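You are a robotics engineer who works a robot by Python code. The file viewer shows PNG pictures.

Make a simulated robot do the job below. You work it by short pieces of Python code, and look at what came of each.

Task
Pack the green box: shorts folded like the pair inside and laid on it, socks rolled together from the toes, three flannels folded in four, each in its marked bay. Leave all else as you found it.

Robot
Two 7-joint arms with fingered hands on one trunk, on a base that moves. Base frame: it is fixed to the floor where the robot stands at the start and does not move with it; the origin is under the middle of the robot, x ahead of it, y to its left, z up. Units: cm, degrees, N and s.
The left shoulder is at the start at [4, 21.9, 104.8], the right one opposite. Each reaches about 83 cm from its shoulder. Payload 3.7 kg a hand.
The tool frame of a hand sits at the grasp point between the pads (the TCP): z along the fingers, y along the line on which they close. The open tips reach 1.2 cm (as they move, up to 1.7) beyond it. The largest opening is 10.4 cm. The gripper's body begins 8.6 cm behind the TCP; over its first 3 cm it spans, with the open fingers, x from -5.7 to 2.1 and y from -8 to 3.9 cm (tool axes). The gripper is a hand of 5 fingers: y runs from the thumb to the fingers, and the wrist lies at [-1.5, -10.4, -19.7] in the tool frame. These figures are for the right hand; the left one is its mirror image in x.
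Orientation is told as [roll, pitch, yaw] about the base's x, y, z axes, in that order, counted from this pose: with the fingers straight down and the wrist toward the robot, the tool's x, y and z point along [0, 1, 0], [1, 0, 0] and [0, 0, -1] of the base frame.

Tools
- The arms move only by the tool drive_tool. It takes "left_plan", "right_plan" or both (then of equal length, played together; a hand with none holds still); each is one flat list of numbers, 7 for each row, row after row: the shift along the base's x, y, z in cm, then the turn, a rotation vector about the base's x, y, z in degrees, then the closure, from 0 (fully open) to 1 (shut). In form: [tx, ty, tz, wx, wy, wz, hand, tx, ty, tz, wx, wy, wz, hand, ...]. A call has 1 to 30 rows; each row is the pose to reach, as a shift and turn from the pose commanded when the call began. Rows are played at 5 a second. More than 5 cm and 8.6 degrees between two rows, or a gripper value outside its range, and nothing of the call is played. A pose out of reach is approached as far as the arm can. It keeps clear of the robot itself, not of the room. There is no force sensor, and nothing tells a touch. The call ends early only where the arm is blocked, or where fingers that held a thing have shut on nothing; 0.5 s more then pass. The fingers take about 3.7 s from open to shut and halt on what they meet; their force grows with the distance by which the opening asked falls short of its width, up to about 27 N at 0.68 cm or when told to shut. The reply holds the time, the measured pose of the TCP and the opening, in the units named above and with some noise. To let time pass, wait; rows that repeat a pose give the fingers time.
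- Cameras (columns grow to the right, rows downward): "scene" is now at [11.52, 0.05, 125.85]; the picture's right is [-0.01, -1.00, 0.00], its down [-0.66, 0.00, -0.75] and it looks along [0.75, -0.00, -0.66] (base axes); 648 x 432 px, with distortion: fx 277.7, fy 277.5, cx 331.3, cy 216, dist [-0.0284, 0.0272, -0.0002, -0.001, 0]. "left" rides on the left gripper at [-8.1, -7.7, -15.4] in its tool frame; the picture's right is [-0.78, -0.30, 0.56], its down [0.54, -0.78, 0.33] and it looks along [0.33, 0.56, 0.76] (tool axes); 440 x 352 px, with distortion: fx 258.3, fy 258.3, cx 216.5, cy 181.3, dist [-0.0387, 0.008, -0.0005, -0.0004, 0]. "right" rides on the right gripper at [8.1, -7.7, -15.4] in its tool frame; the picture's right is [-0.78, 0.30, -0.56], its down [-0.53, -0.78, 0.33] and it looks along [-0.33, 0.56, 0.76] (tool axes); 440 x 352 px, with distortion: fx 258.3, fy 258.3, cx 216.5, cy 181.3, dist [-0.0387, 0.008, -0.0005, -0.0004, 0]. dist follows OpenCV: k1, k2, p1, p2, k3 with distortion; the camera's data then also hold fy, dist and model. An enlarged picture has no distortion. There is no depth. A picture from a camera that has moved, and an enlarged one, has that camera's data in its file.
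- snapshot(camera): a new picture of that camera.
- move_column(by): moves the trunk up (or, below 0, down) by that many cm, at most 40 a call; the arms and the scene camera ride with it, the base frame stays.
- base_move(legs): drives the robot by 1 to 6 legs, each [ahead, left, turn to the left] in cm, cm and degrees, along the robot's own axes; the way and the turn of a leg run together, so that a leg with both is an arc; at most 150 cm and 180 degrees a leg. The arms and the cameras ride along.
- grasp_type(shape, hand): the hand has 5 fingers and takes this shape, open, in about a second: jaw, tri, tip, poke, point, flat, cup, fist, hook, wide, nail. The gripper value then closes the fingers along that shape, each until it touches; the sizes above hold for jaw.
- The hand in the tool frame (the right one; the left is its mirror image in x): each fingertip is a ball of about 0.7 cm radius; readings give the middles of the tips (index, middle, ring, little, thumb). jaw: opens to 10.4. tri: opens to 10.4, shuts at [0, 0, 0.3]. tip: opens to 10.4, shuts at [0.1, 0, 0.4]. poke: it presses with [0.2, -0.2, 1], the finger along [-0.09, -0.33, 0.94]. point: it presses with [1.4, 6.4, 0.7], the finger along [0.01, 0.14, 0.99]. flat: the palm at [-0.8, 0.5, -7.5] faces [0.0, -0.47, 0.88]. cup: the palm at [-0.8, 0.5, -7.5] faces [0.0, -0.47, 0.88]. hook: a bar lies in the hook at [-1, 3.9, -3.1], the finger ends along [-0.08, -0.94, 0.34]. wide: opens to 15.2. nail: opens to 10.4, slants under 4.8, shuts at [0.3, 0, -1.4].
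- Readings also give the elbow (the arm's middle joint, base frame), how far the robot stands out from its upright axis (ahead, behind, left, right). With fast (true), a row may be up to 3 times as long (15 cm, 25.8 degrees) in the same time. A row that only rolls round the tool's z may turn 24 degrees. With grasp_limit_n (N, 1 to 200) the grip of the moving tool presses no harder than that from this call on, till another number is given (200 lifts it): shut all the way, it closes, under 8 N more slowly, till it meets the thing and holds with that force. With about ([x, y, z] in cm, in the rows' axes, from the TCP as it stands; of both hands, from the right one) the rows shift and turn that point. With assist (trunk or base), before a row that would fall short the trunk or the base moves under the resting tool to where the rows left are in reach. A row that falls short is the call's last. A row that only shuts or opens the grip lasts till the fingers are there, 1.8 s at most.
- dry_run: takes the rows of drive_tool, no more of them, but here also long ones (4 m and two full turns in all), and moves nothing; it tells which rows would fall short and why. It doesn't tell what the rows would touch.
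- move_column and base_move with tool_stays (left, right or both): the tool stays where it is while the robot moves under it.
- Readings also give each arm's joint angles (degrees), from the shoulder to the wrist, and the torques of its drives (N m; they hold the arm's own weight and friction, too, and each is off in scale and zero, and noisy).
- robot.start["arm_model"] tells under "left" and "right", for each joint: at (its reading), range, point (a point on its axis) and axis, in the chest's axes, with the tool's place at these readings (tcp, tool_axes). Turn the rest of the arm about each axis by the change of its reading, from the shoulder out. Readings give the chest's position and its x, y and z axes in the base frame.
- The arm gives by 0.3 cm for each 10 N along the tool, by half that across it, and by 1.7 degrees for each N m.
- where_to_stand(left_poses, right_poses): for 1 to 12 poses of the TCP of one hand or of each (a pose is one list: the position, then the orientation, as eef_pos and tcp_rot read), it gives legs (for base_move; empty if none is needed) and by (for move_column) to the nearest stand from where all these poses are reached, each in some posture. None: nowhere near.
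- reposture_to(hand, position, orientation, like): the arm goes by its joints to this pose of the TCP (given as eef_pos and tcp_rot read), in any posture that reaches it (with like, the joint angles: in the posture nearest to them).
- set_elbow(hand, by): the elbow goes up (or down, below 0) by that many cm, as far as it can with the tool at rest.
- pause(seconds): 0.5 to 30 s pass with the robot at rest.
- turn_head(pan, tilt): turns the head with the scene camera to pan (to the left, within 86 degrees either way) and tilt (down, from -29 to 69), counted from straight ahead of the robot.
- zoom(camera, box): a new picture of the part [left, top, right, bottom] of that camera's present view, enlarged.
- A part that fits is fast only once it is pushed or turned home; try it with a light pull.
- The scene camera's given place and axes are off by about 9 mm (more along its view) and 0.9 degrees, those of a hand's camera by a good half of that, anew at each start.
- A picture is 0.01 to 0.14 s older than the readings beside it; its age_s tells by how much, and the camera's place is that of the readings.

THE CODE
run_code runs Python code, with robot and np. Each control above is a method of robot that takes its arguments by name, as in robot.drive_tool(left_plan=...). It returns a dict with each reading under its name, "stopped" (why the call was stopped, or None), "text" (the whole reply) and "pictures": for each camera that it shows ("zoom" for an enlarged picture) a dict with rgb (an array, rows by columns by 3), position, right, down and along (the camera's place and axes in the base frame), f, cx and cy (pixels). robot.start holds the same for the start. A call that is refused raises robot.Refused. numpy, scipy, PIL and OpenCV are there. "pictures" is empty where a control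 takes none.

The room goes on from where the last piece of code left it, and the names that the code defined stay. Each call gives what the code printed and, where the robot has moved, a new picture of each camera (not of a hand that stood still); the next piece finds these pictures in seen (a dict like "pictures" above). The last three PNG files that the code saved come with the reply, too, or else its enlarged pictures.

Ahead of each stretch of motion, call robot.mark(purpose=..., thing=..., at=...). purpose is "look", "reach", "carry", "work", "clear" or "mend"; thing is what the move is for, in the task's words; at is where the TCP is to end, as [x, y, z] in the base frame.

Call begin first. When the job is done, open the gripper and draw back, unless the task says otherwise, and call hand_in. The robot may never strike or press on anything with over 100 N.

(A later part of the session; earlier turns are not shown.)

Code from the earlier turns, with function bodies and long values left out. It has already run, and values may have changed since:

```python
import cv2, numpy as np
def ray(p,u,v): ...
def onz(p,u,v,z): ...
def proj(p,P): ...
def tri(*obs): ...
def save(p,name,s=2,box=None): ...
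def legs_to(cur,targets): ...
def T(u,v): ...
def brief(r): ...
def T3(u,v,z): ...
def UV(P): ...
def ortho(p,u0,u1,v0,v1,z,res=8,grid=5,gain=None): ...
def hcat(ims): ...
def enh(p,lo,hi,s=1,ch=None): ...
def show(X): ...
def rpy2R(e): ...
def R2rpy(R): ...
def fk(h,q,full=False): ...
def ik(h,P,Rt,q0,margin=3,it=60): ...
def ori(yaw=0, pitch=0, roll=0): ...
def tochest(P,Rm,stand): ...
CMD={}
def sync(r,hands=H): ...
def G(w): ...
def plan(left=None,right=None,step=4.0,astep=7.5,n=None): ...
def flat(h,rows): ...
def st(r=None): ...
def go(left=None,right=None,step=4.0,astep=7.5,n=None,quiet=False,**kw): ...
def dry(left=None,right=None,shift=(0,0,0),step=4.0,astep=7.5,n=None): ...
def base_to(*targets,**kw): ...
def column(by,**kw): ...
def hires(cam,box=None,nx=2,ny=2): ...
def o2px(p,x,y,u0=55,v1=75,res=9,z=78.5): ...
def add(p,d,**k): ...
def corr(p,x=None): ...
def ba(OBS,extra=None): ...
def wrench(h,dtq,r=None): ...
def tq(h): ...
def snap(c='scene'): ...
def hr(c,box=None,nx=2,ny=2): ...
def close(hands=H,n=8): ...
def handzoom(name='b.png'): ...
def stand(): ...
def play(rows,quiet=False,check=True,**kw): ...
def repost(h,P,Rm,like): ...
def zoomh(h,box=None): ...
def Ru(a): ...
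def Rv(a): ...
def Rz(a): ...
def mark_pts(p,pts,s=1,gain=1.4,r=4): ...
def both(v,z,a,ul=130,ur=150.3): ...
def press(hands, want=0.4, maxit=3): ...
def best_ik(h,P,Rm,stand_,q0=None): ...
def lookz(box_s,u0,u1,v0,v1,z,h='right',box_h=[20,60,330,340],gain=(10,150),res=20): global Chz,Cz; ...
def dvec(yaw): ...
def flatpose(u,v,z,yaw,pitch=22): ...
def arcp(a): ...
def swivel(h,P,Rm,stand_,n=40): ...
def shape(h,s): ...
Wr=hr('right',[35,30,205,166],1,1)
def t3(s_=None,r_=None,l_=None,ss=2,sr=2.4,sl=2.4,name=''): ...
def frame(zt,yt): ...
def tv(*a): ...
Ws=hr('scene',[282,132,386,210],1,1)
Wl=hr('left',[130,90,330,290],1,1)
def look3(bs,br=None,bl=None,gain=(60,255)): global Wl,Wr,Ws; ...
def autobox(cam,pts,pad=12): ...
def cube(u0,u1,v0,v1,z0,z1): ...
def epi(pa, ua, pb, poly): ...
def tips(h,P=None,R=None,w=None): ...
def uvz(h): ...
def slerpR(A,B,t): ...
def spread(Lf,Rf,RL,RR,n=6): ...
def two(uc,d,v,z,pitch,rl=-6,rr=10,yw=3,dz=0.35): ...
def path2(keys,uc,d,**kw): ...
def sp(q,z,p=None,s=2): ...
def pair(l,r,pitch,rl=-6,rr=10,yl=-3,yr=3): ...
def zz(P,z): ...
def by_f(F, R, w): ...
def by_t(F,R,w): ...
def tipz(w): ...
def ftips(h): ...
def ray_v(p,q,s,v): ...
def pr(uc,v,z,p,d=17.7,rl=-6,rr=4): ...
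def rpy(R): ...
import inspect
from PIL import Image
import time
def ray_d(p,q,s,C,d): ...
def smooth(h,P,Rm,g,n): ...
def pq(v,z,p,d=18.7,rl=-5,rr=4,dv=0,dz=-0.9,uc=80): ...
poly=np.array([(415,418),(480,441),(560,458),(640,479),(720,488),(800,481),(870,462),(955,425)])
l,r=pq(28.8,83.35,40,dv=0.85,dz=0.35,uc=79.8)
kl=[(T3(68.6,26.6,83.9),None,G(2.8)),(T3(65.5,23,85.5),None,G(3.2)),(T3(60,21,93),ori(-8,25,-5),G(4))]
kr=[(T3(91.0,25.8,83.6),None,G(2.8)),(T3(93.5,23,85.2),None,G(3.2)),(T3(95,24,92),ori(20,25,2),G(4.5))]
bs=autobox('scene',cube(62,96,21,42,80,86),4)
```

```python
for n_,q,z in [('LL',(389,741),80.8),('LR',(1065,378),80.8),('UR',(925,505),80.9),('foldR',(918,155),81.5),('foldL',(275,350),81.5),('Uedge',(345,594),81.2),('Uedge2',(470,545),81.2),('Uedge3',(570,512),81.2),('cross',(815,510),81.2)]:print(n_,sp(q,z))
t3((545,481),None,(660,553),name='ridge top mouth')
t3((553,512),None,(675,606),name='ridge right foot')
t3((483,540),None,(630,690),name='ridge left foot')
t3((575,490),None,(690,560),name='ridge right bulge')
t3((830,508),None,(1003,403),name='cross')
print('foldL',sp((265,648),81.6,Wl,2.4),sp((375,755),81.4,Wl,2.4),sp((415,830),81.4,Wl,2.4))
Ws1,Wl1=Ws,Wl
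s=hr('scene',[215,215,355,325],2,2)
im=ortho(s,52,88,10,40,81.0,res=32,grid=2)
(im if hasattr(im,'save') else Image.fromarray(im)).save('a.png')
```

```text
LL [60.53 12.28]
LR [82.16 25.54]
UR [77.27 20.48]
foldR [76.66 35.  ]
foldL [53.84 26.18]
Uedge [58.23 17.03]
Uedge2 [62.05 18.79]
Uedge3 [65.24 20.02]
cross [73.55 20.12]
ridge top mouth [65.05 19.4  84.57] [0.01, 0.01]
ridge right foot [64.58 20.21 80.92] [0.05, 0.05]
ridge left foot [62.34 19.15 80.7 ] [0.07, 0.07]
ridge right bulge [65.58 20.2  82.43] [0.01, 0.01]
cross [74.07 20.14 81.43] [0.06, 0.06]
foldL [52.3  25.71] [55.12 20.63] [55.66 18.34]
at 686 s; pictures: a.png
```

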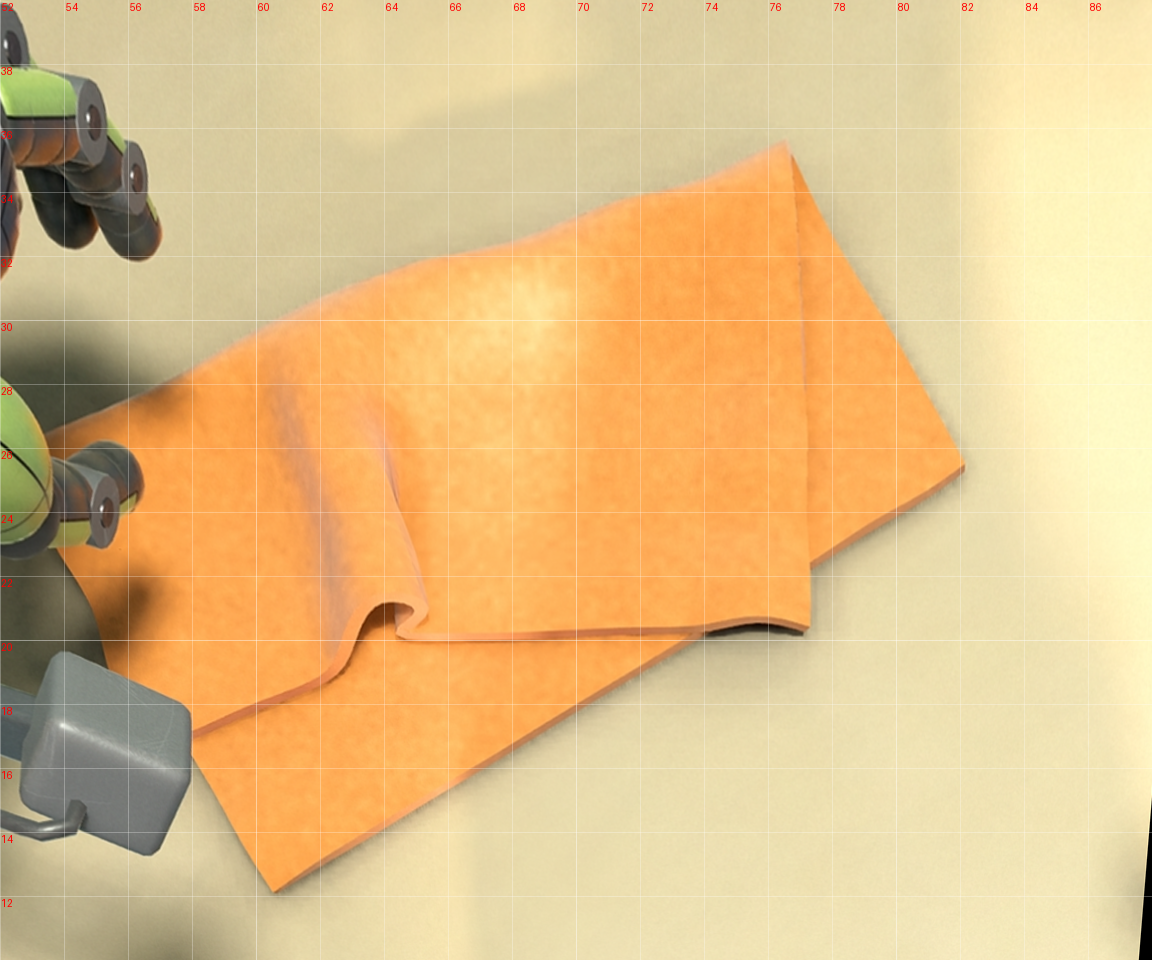

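```python
RLr=ori(-72,0,0)
kl=[(T3(63.5,21,88.5),ori(-58,5,-1),G(3.8)),(T3(64.4,21.2,85.5),RLr,G(3.6)),(T3(64.4,21.2,82.85),RLr,G(3.6))]
kr=[(T3(89,18,89),ori(20,33,0),G(3.6)),(T3(86,16.5,88),ori(20,36,0),G(3.4)),(T3(84,15.5,87.5),ori(20,38,0),G(3.2))]
dry(left=kl,right=kr,step=[3,2,1.4])
```

```text
12 rows: every row is in reach
left fingertips at the last pose, as now bent (base frame): [[118.4, 6.6, 82.5], [118.2, 8.2, 82.5], [118.0, 10.0, 82.9], [117.9, 11.4, 84.1], [113.0, 6.3, 82.6]]
right fingertips at the last pose, as now bent (base frame): [[133.3, 0.9, 89.0], [135.0, 1.2, 89.0], [136.7, 1.4, 89.3], [138.3, 1.1, 90.4], [135.0, -3.7, 85.4]]
at 686 s; pictures: scene
```

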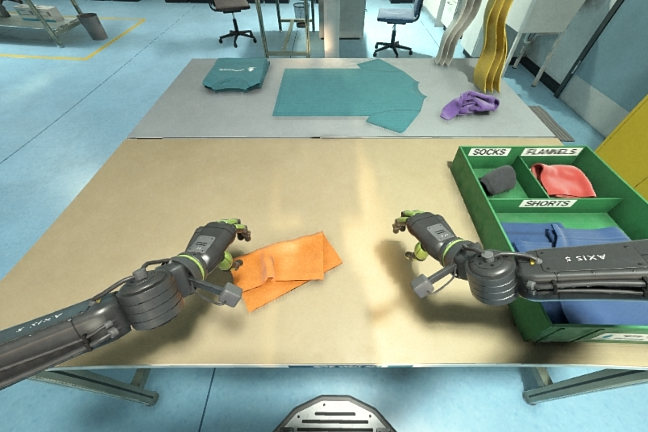

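```python
robot.mark(purpose='mend',thing='orange flannel',at=list(T3(64.4,21.2,82.85)))
kr=[(T3(90,20.5,89.5),ori(22,32,0),G(3.6)),(T3(87.5,19,88.3),ori(23,35,0),G(3.4)),(T3(86,18,87.6),ori(24,37,0),G(3.2))]
go(left=kl,right=kr,step=[3,2,1.4])
look3([230,235,350,315],[0,60,300,300],[120,110,380,320],gain=(10,255))
```

```text
t=688.8 stop=None base=[ 80.09 -22.06] hd=-0.3 zc=123.2
 left uvz=[64.32 21.15 82.87] err=[-0.08 -0.05  0.02] a=0.3 w=3.78 q=[ 58  53 -85  98  89 -40 -36] tq=[14.08  3.17  6.3   2.87  0.15  0.7  -0.04] el=[ 34   0 112]
 right uvz=[85.89 17.98 87.63] err=[-0.11 -0.02  0.03] a=0.2 w=3.24 q=[  63   40 -123  124  -39  -72  111] tq=[12.69  2.22  3.36  2.77 -1.22 -0.3   0.  ] el=[121   4 111]
at 689 s; pictures: scene, right, left, a.png, b.png, c.png
```

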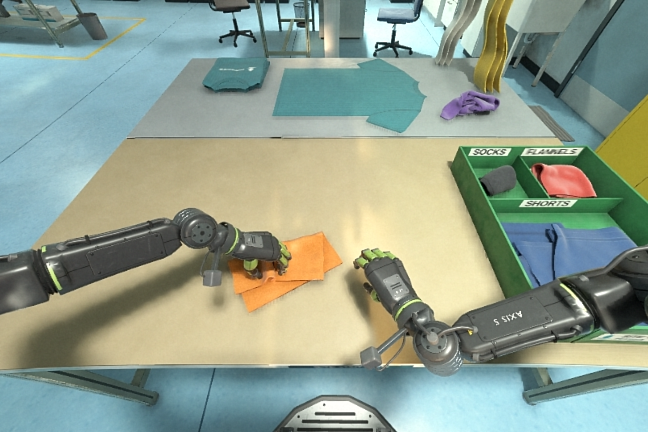

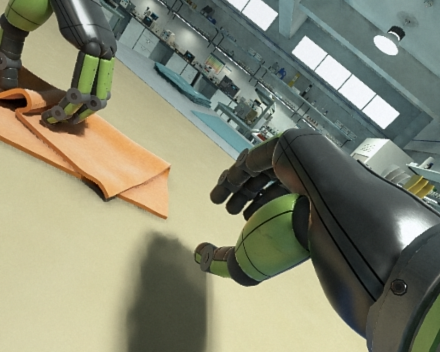

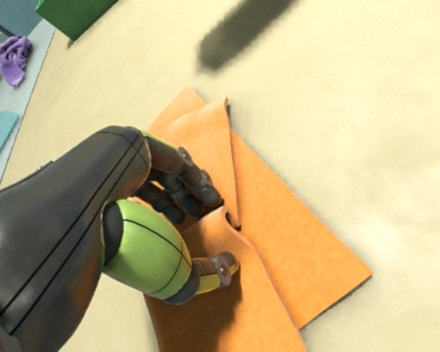

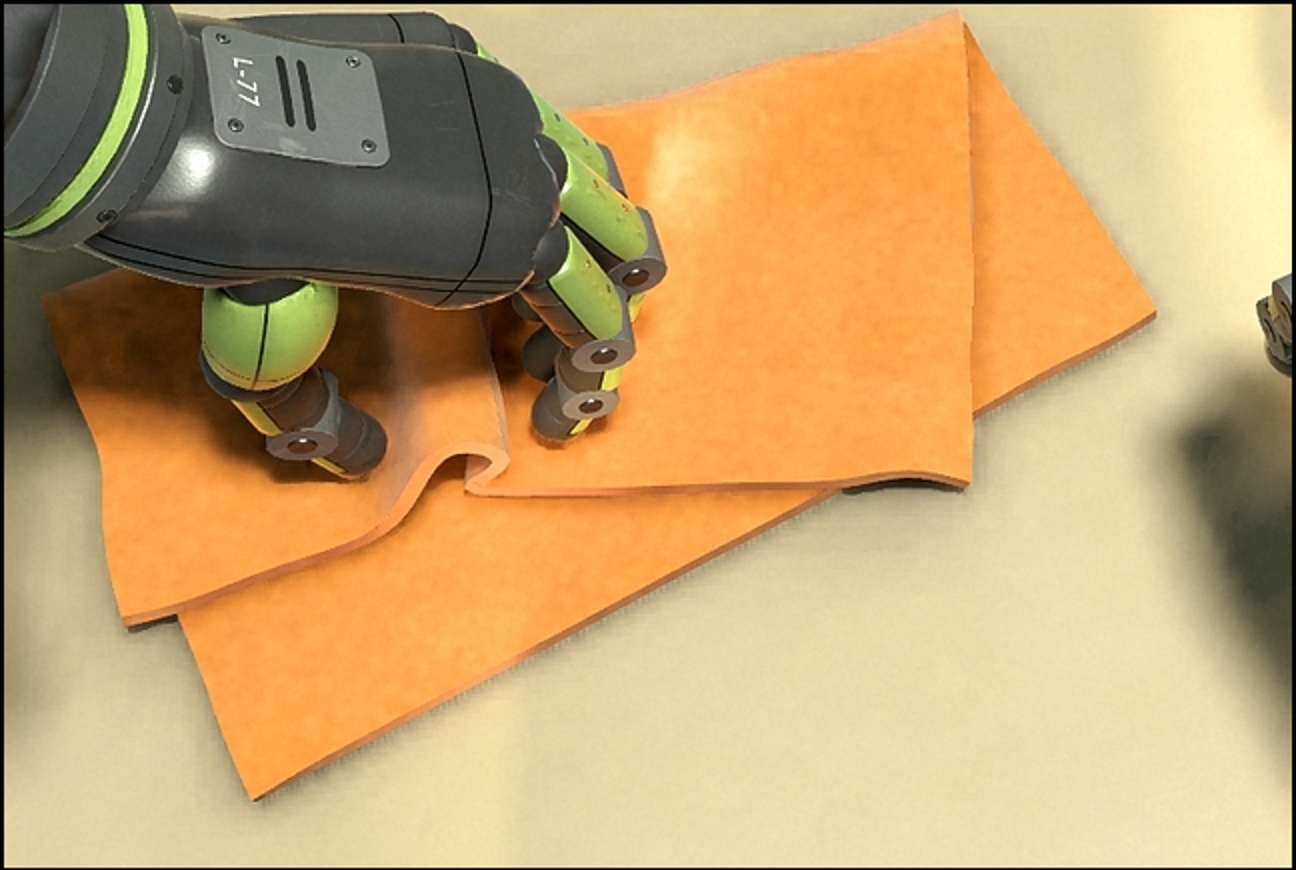

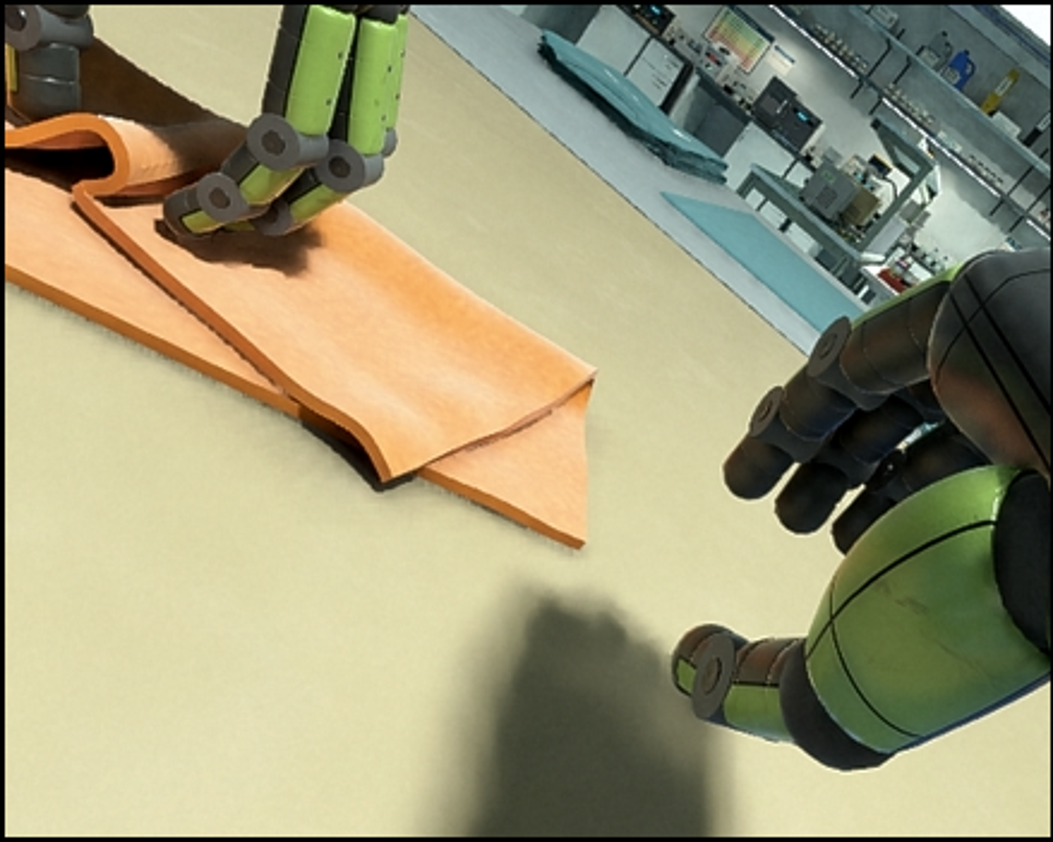

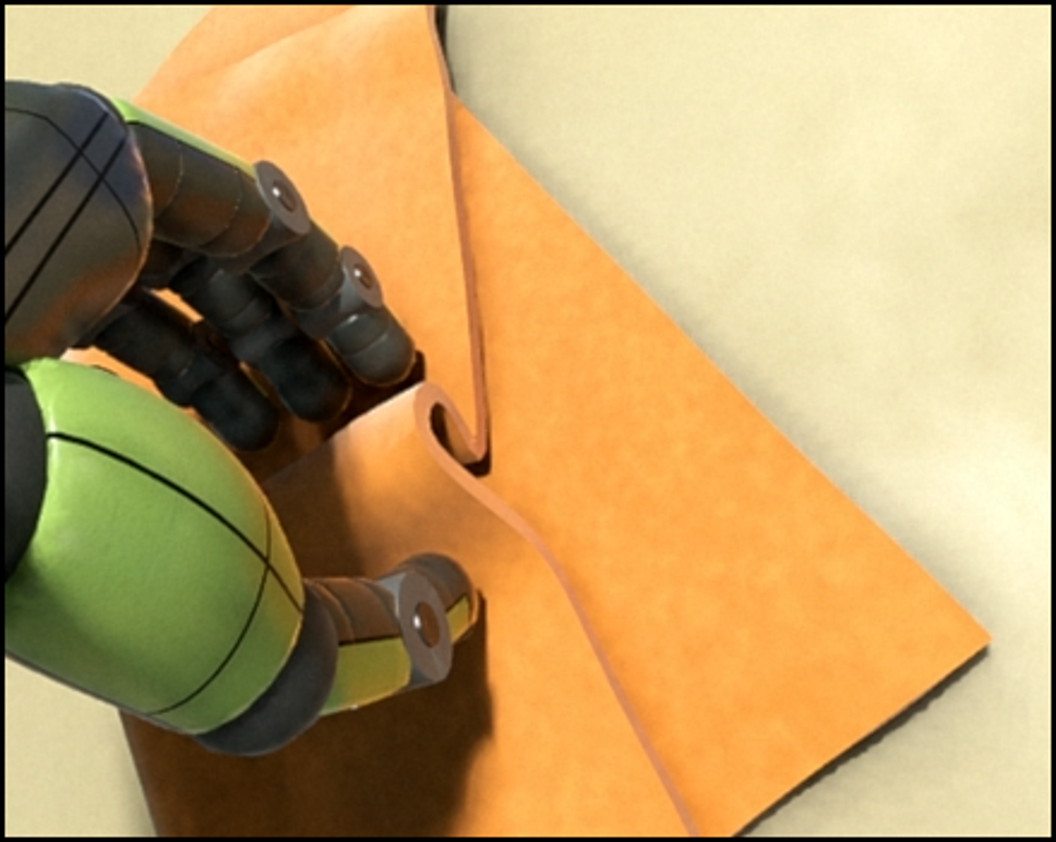

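```python
go(left=[(T3(64.6,21.25,82.8),None,1.0),(None,None,1.0)],n=[8,2])
go(left=[(T3(64.6,21.8,86),None,None),(T3(64.3,23.2,89.8),None,None)],step=1.5)
look3([230,215,350,315],[0,20,300,260],[120,60,440,320],gain=(10,255))
```

```text
t=691.9 stop=None base=[ 80.09 -22.06] hd=-0.3 zc=123.2
 left uvz=[64.48 21.13 82.89] err=[-0.12 -0.12  0.09] a=0.3 w=0.51 q=[ 58  52 -85  98  89 -40 -36] tq=[13.84  2.52  6.18  2.64  0.25  0.54 -0.03] el=[ 34   0 112]
 right uvz=[85.91 17.97 87.63] err=[-0.09 -0.03  0.03] a=0.2 w=3.24 q=[  63   40 -123  124  -39  -72  111] tq=[12.47  1.59  3.71  2.87 -1.29 -0.34 -0.04] el=[121   4 111]
t=693.5 stop=None base=[ 80.09 -22.06] hd=-0.3 zc=123.2
 left uvz=[64.19 23.14 89.89] err=[-0.11 -0.06  0.09] a=0.2 w=0.51 q=[ 64  54 -81 101  93 -49 -33] tq=[14.28  2.46  6.85  2.19  0.37  0.58 -0.03] el=[ 34   0 115]
 right uvz=[85.91 17.99 87.63] err=[-0.09 -0.01  0.03] a=0.2 w=3.24 q=[  63   40 -123  124  -39  -72  111] tq=[12.27  1.66  3.72  3.07 -1.29 -0.36 -0.04] el=[121   4 111]
at 694 s; pictures: scene, left, a.png, b.png, c.png
```

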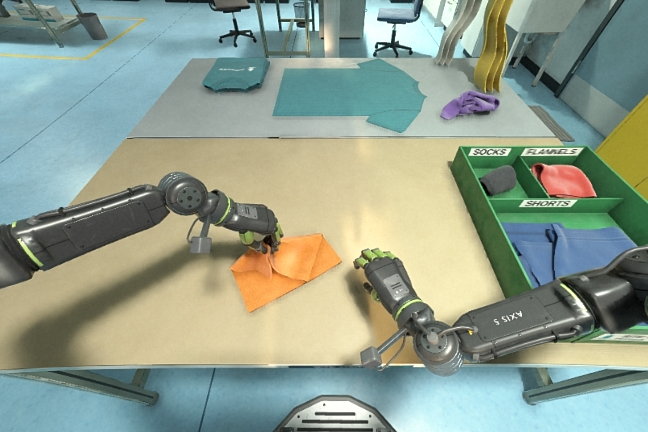

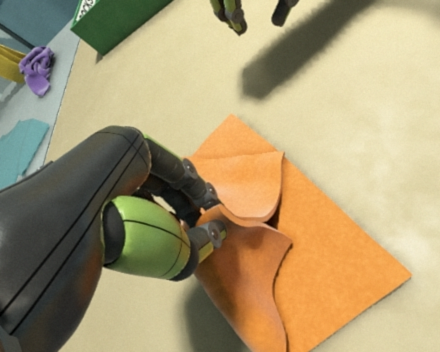

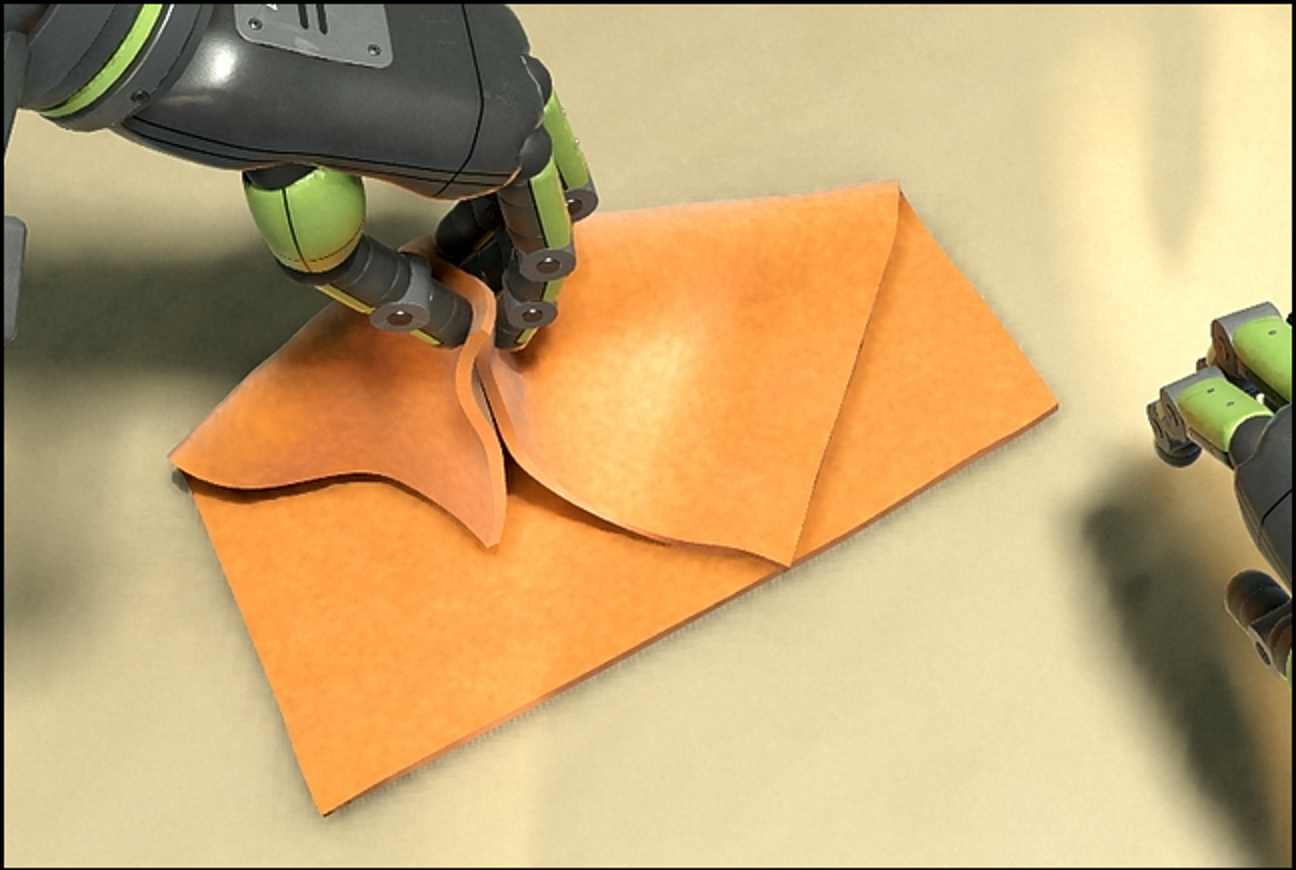

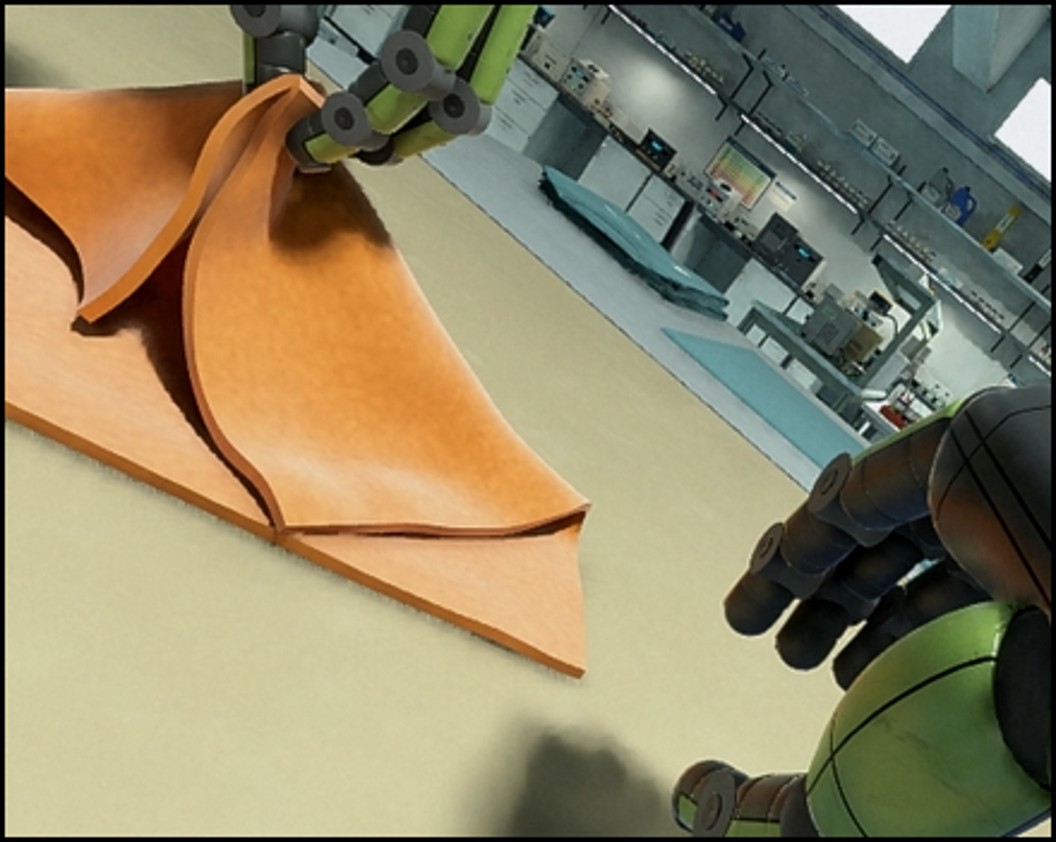

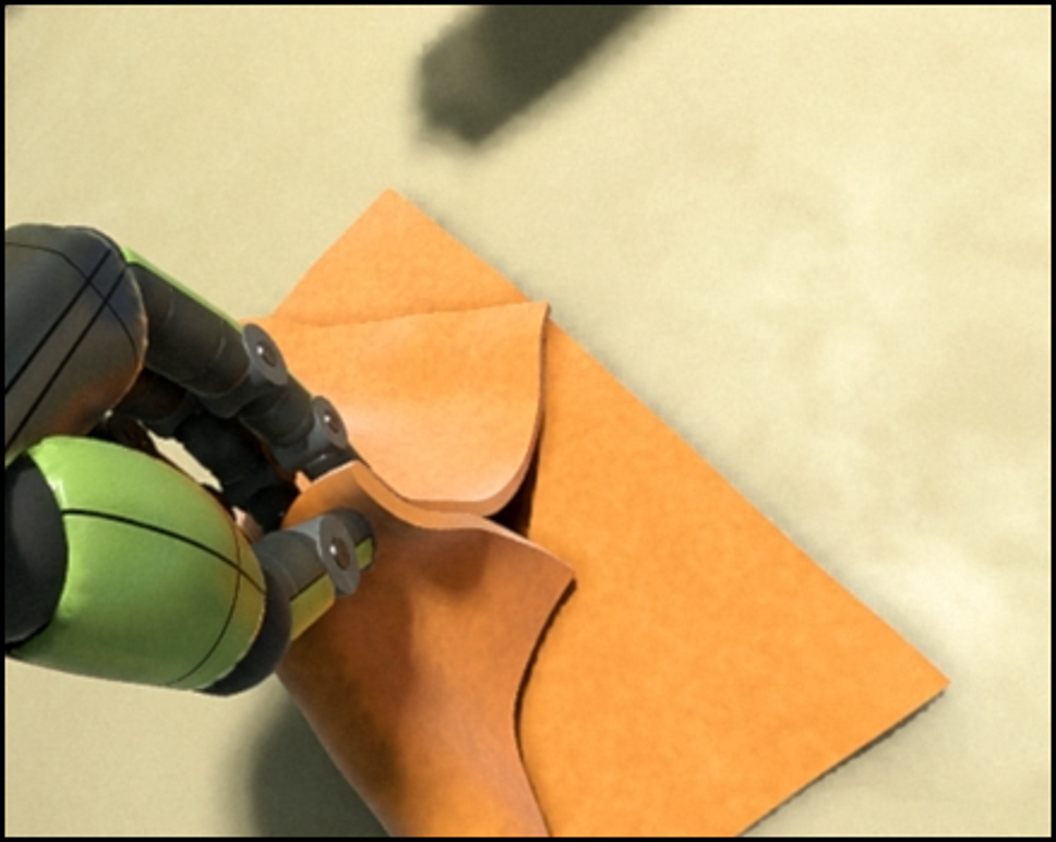

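```python
robot.mark(purpose='mend',thing='orange flannel',at=list(T3(75,28,125)))
def bez(h,pts,Rm,g,n,rs=0.0):
    P0,R0_,g0=CMD[h];pts=[P0]+[T3(*p) for p in pts];out=[]
    for i in range(1,n+1):
        t=i/n;s=t*t*(3-2*t)*0.7+0.3*t;q=list(pts)
        while len(q)>1:q=[a+s*(b-a) for a,b in zip(q[:-1],q[1:])]
        sr=np.clip((s-rs)/(1-rs),0,1)
        out.append((q[0],slerpR(R0_,Rm,sr),None if g is None else g0+s*(g-g0)))
    return out
kl=bez('left',[(66,27,110),(75,28,125)],ori(-25,0,0),None,20,0.2)
kr=bez('right',[(92,20,105),(89,22,111)],ori(-20,0,80),G(3.6),20,0.15)
dry(left=kl,right=kr,step=4.9,astep=8.4)
```

```text
20 rows: every row is in reach
left fingertips at the last pose, as now bent (base frame): [[128.4, 12.8, 124.6], [126.7, 13.3, 124.8], [125.2, 13.9, 125.0], [123.9, 14.8, 126.3], [127.2, 11.8, 125.1]]
right fingertips at the last pose, as now bent (base frame): [[140.9, 6.5, 111.5], [141.2, 6.3, 109.8], [141.8, 6.0, 108.3], [143.2, 5.6, 107.0], [138.8, 2.1, 111.0]]
at 694 s; pictures: scene
```

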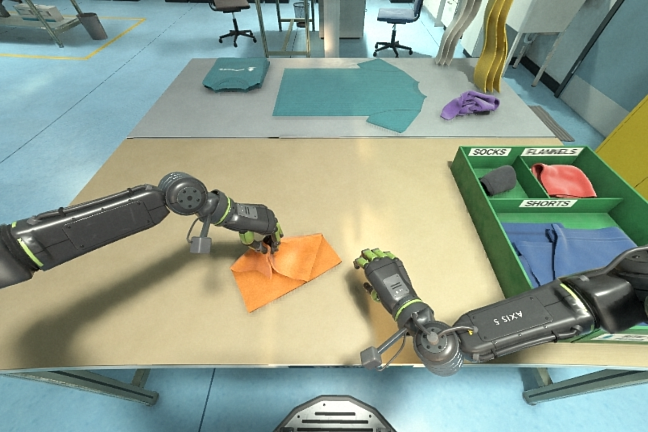

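```python
go(left=kl,right=kr,step=4.9,astep=8.4)
time.sleep(2)
look3([255,60,405,230],[0,100,280,320],[130,130,440,352],gain=(10,230))
```

```text
t=698.8 stop=None base=[ 80.09 -22.06] hd=-0.3 zc=123.2
 left uvz=[ 74.88  27.94 125.03] err=[-0.12 -0.06  0.03] a=0.2 w=0.43 q=[110  30 -76  95  85 -84  42] tq=[16.57 -0.76  6.33 -1.68 -0.51  0.65 -0.03] el=[ 44   8 133]
 right uvz=[ 88.96  21.9  111.03] err=[-0.04 -0.1   0.03] a=0.1 w=3.43 q=[ 59  67 -81 138 -17 -38 172] tq=[ 9.88  3.17  4.55  1.41 -1.02  0.04 -0.05] el=[131  -6 116]
at 700 s; pictures: scene, right, left, a.png, b.png, c.png
```

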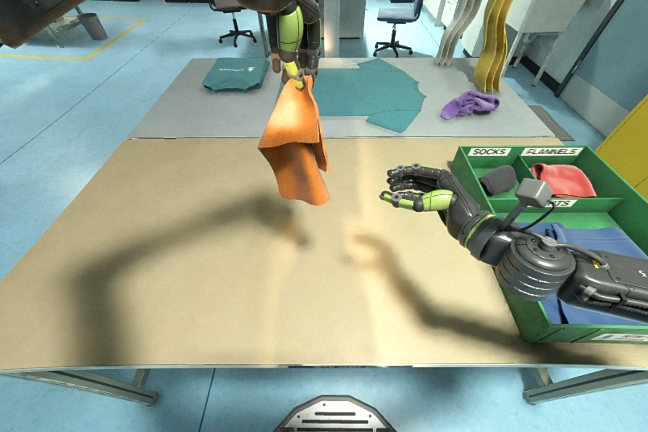

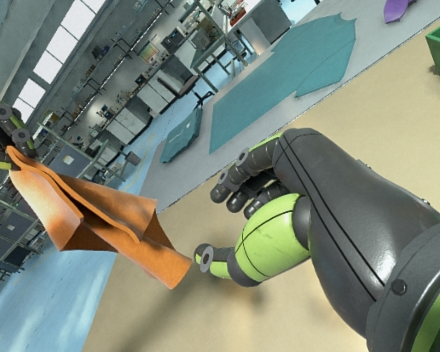

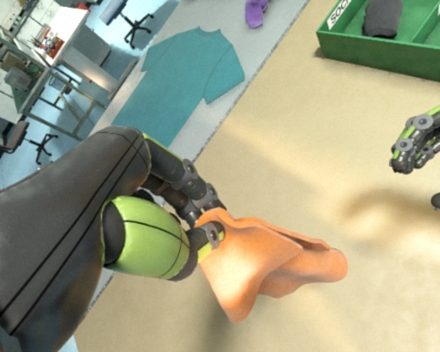

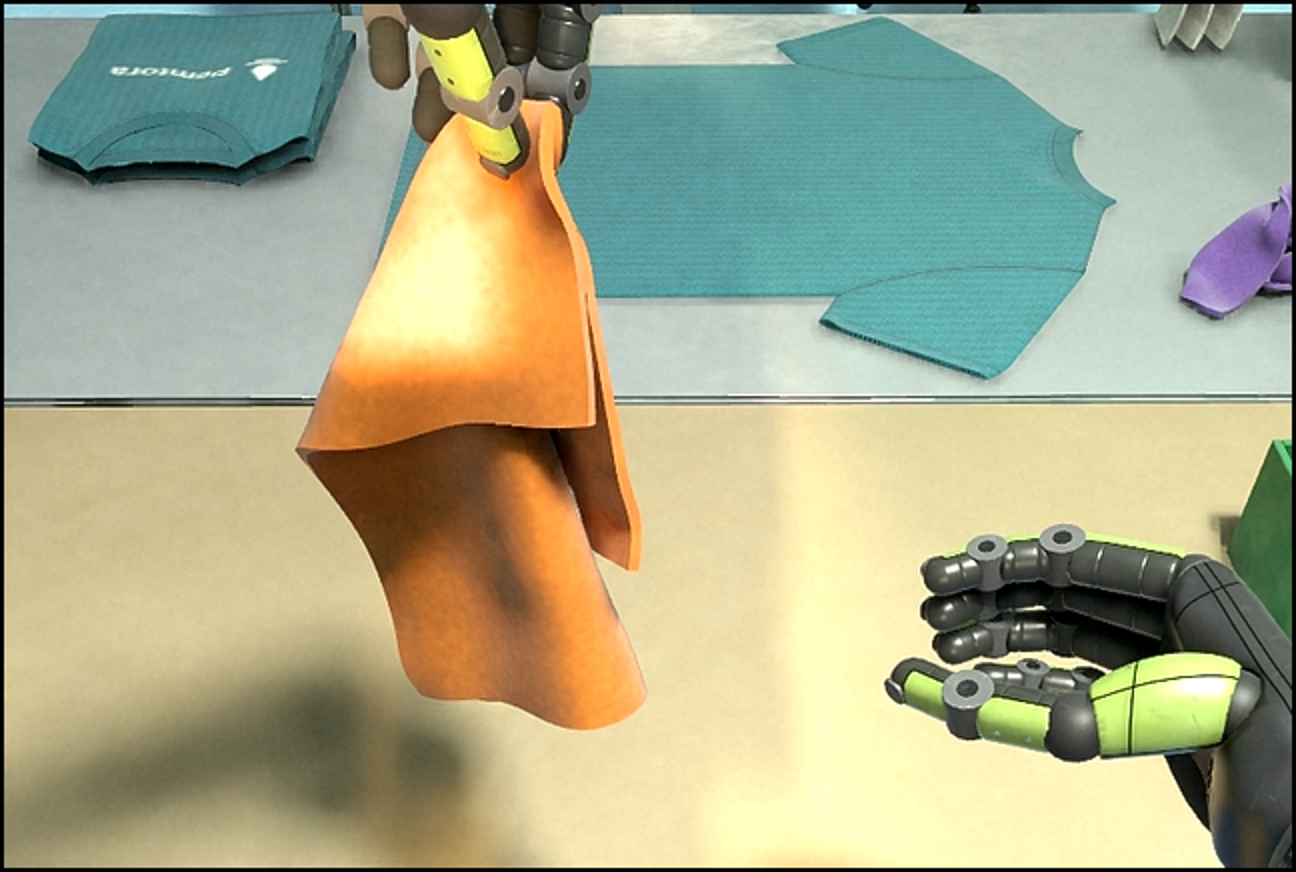

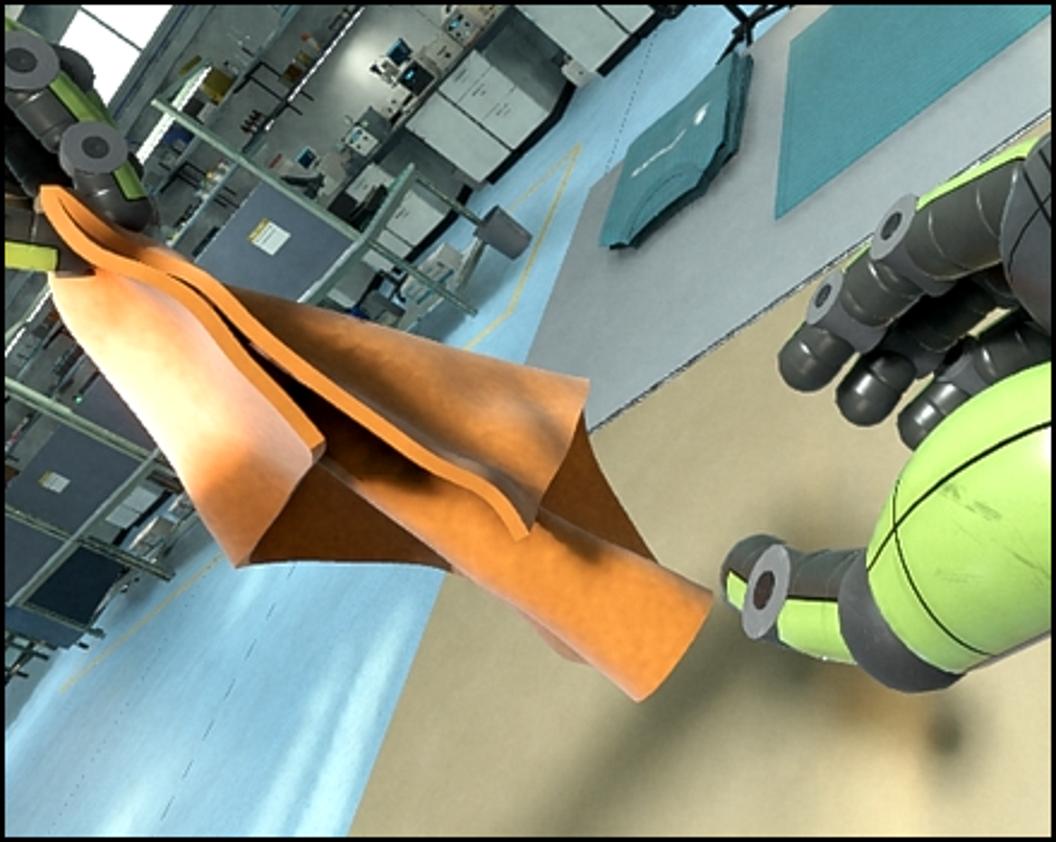

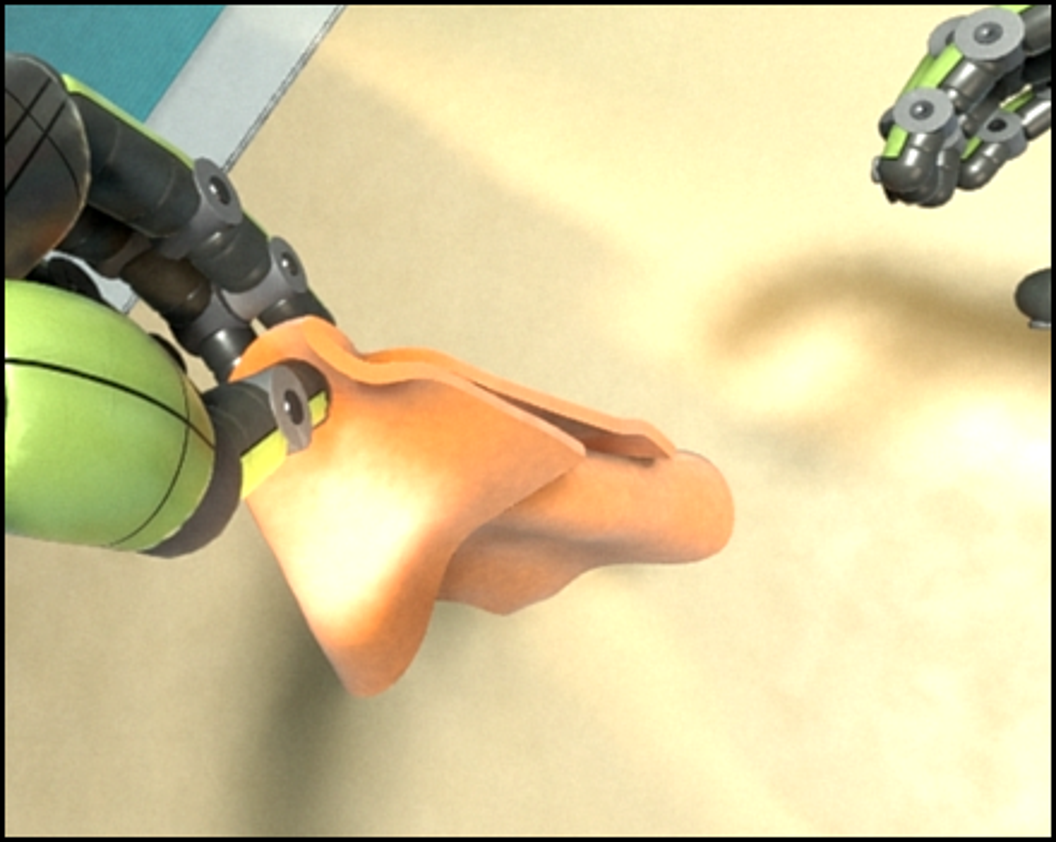

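```python
look3([255,70,365,215],[10,140,210,310],[190,190,360,335],gain=(10,230))
```

```text
at 700 s; pictures: a.png, b.png, c.png
```

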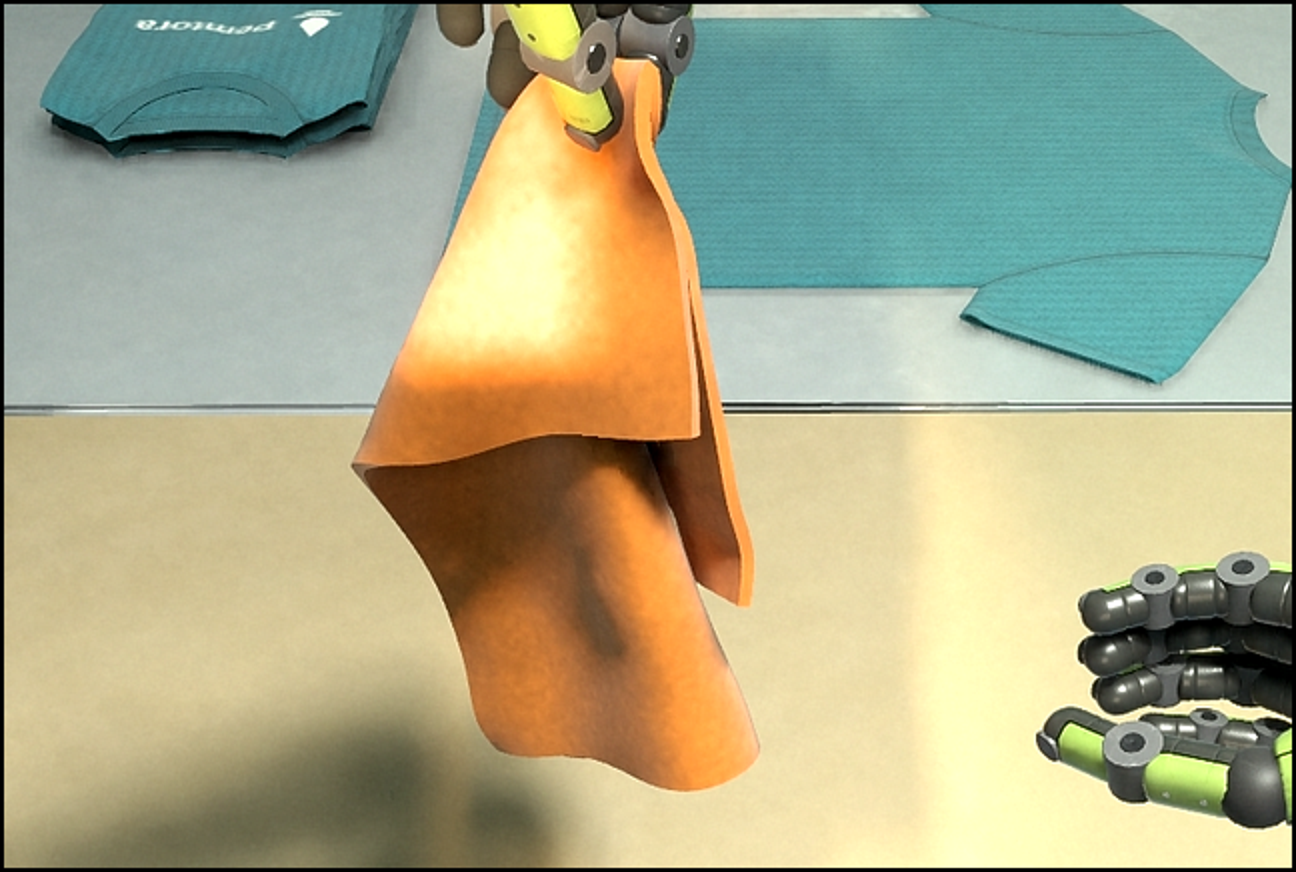

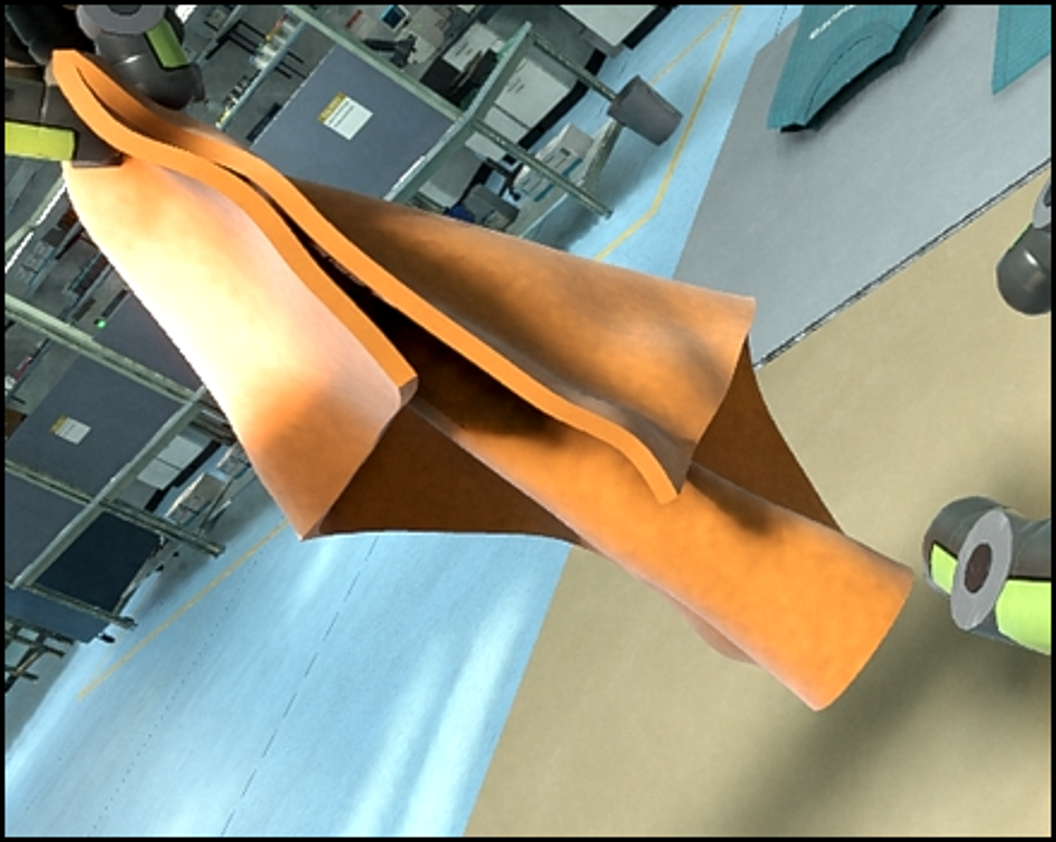

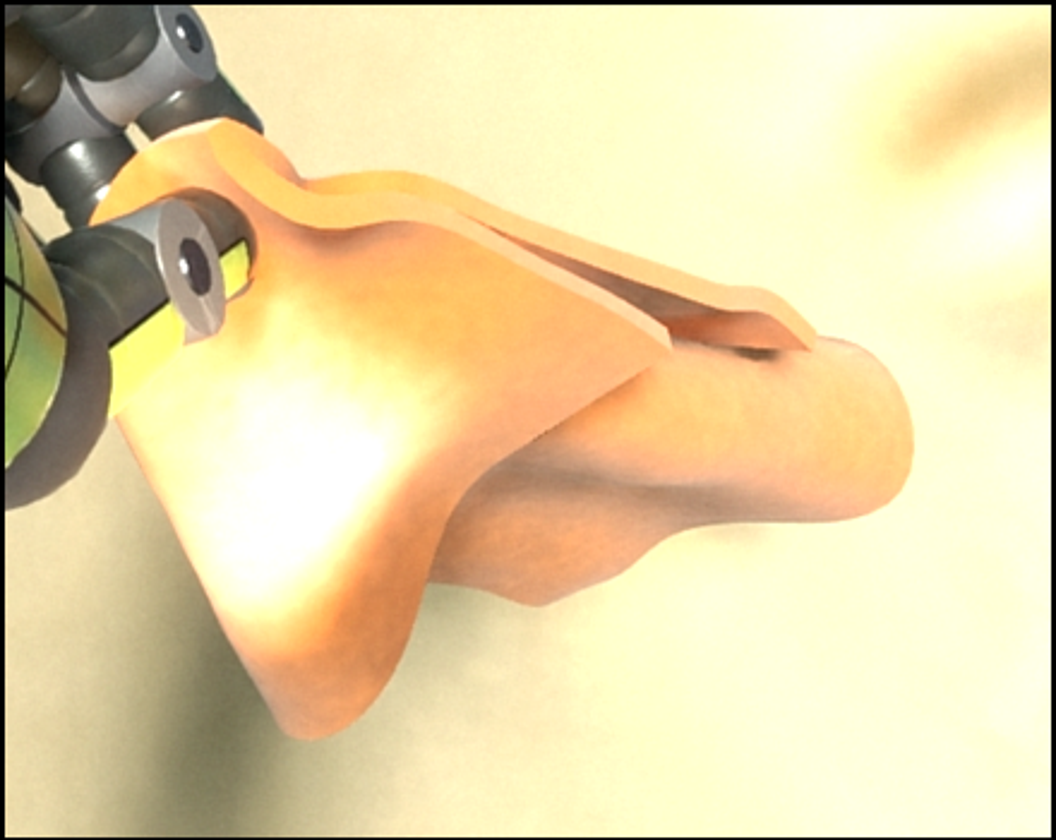

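```python
t3((695,437),(408,398),(668,345),name='UL')
t3((743,605),(668,500),(813,345),name='UR')
t3((355,466),(303,539),(310,740),name='left lobe tip')
polyS=np.array([(743,605),(746,560),(735,500),(720,430),(705,350),(695,280)])
for q in [(640,452),(600,428),(550,402),(480,352),(400,292)]:epi(Wr,np.array(q)/2.4,Ws,polyS/2)
print('UR bottom edge')
polyS=np.array([(738,605),(715,593),(697,582)])
for q in [(684,478),(692,455),(700,440)]:epi(Wr,np.array(q)/2.4,Ws,polyS/2)
print('UL bottom edge')
polyS=np.array([(690,438),(640,440),(580,434),(530,440),(470,455),(420,464),(365,467)])
for q in [(385,430),(365,462),(345,492),(320,522)]:epi(Wr,np.array(q)/2.4,Ws,polyS/2)
print('lobe bottom')
polyS=np.array([(600,758),(650,783),(690,792),(730,782),(755,760),(758,740)])
for q in [(825,708),(860,668),(890,620),(910,580)]:epi(Wr,np.array(q)/2.4,Ws,polyS/2)
print('lobe nose at the height of the pinch')
for s_,r_ in [((676,520),(600,480)),((700,590),(690,540)),((690,560),(640,500))]: t3(s_,r_)
```

```text
UL [ 77.3   24.94 117.19] [0.54, 0.42, 0.2]
UR [ 78.63  24.68 111.53] [0.34, 0.23, 0.35]
left lobe tip [ 67.25  26.4  115.4 ] [0.33, 0.24, 0.26]
[ 78.79  25.38 112.35] 0.0
[ 78.81  25.37 113.41] 0.0
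[ 78.65  25.41 114.58] 0.0
[ 78.36  25.8  116.25] 0.01
[ 78.01  26.31 118.14] 0.01
UR bottom edge
[ 78.55  25.62 111.07] 0.05
[ 77.74  26.87 110.61] 0.0
[ 77.16  27.84 110.23] 0.01
UL bottom edge
[ 71.62  27.52 115.69] 0.0
[ 70.23  27.37 115.42] 0.0
[ 68.49  27.42 115.11] 0.0
[ 67.41  27.07 115.13] 0.12
lobe bottom
[ 76.85  23.35 104.78] 0.11
[ 75.83  25.35 103.04] 0.0
[ 73.72  28.68 100.53] 0.0
[ 79.1   26.03 104.47] 0.0
lobe nose at the height of the pinch
 [ 76.57  26.45 112.7 ] [0.87, 0.87]
 [ 77.3   25.76 110.44] [0.91, 0.91]
 [ 77.    26.1  111.65] [0.7, 0.7]
at 700 s; pictures: none, as the robot has not moved
```

```python
print([ (j['range']) for j in robot.start['arm_model']['right']['joints']] if 'joints' in robot.start['arm_model']['right'] else robot.start['arm_model']['right'].keys())
for y in (-30,-40,-50):
    print(y,end=' ');dry(right=[(T3(83,25,114),ori(y,0,72),G(2.8)),(T3(79,28.5,113.3),ori(y,0,72),G(2.8))],step=2.5,astep=6)
```

```text
dict_keys(['at', 'range', 'point', 'axis', 'slides', 'tcp', 'tool_axes'])
-30 6 rows: every row is in reach
right fingertips at the last pose, as now bent (base frame): [[132.3, 14.2, 113.8], [132.7, 14.0, 112.1], [133.4, 13.5, 110.7], [134.8, 12.6, 109.6], [129.5, 10.2, 113.2]]
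-40 7 rows: every row is in reach
right fingertips at the last pose, as now bent (base frame): [[132.6, 14.0, 113.8], [133.1, 13.7, 112.1], [133.6, 13.1, 110.7], [134.9, 12.0, 109.6], [129.2, 10.5, 113.2]]
-50 9 rows: every row is in reach
right fingertips at the last pose, as now bent (base frame): [[133.0, 13.7, 113.8], [133.3, 13.4, 112.1], [133.7, 12.7, 110.7], [134.8, 11.3, 109.6], [129.0, 10.9, 113.2]]
at 700 s; pictures: scene
```

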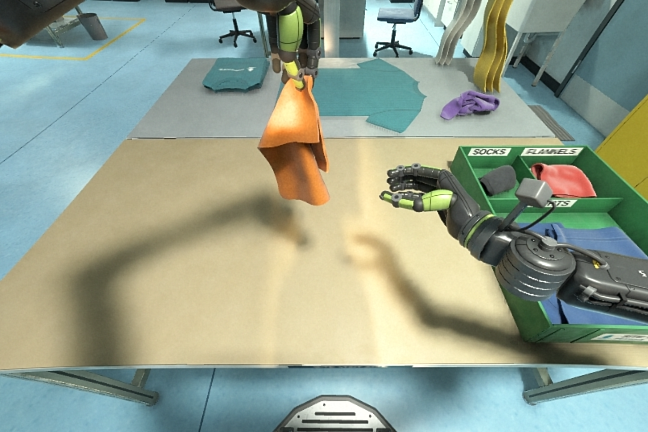

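```python
RRg=ori(-45,0,74)
robot.mark(purpose='mend',thing='orange flannel',at=list(T3(78.5,27.3,113.4)))
go(right=[by_t((79.0,22.3,113.9),RRg,2.6)],step=2.2,astep=5)
print(ftips('right'))
look3([290,120,370,200],[110,130,290,310],[240,200,400,320],gain=(10,230))
```

```text
t=701.8 stop=None base=[ 80.09 -22.06] hd=-0.3 zc=123.1
 left uvz=[ 74.74  28.   125.03] err=[-0.26 -0.    0.03] a=0.2 w=0.43 q=[110  30 -76  95  85 -84  42] tq=[16.78 -1.12  6.34 -1.6  -0.58  0.62 -0.02] el=[ 44   8 133]
 right uvz=[ 80.56  23.53 113.96] err=[-0.1  -0.08 -0.01] a=0.2 w=2.69 q=[  55   24  -71  137  -12 -101  147] tq=[13.43  0.56  4.18  1.89 -1.25  0.44 -0.04] el=[114   6 107]
[[ 81.66  25.29 114.44]
 [ 81.87  24.92 112.85]
 [ 82.53  24.51 111.36]
 [ 83.76  23.44 110.12]
 [ 78.9   22.36 113.93]]
at 704 s; pictures: scene, right, a.png, b.png, c.png
```

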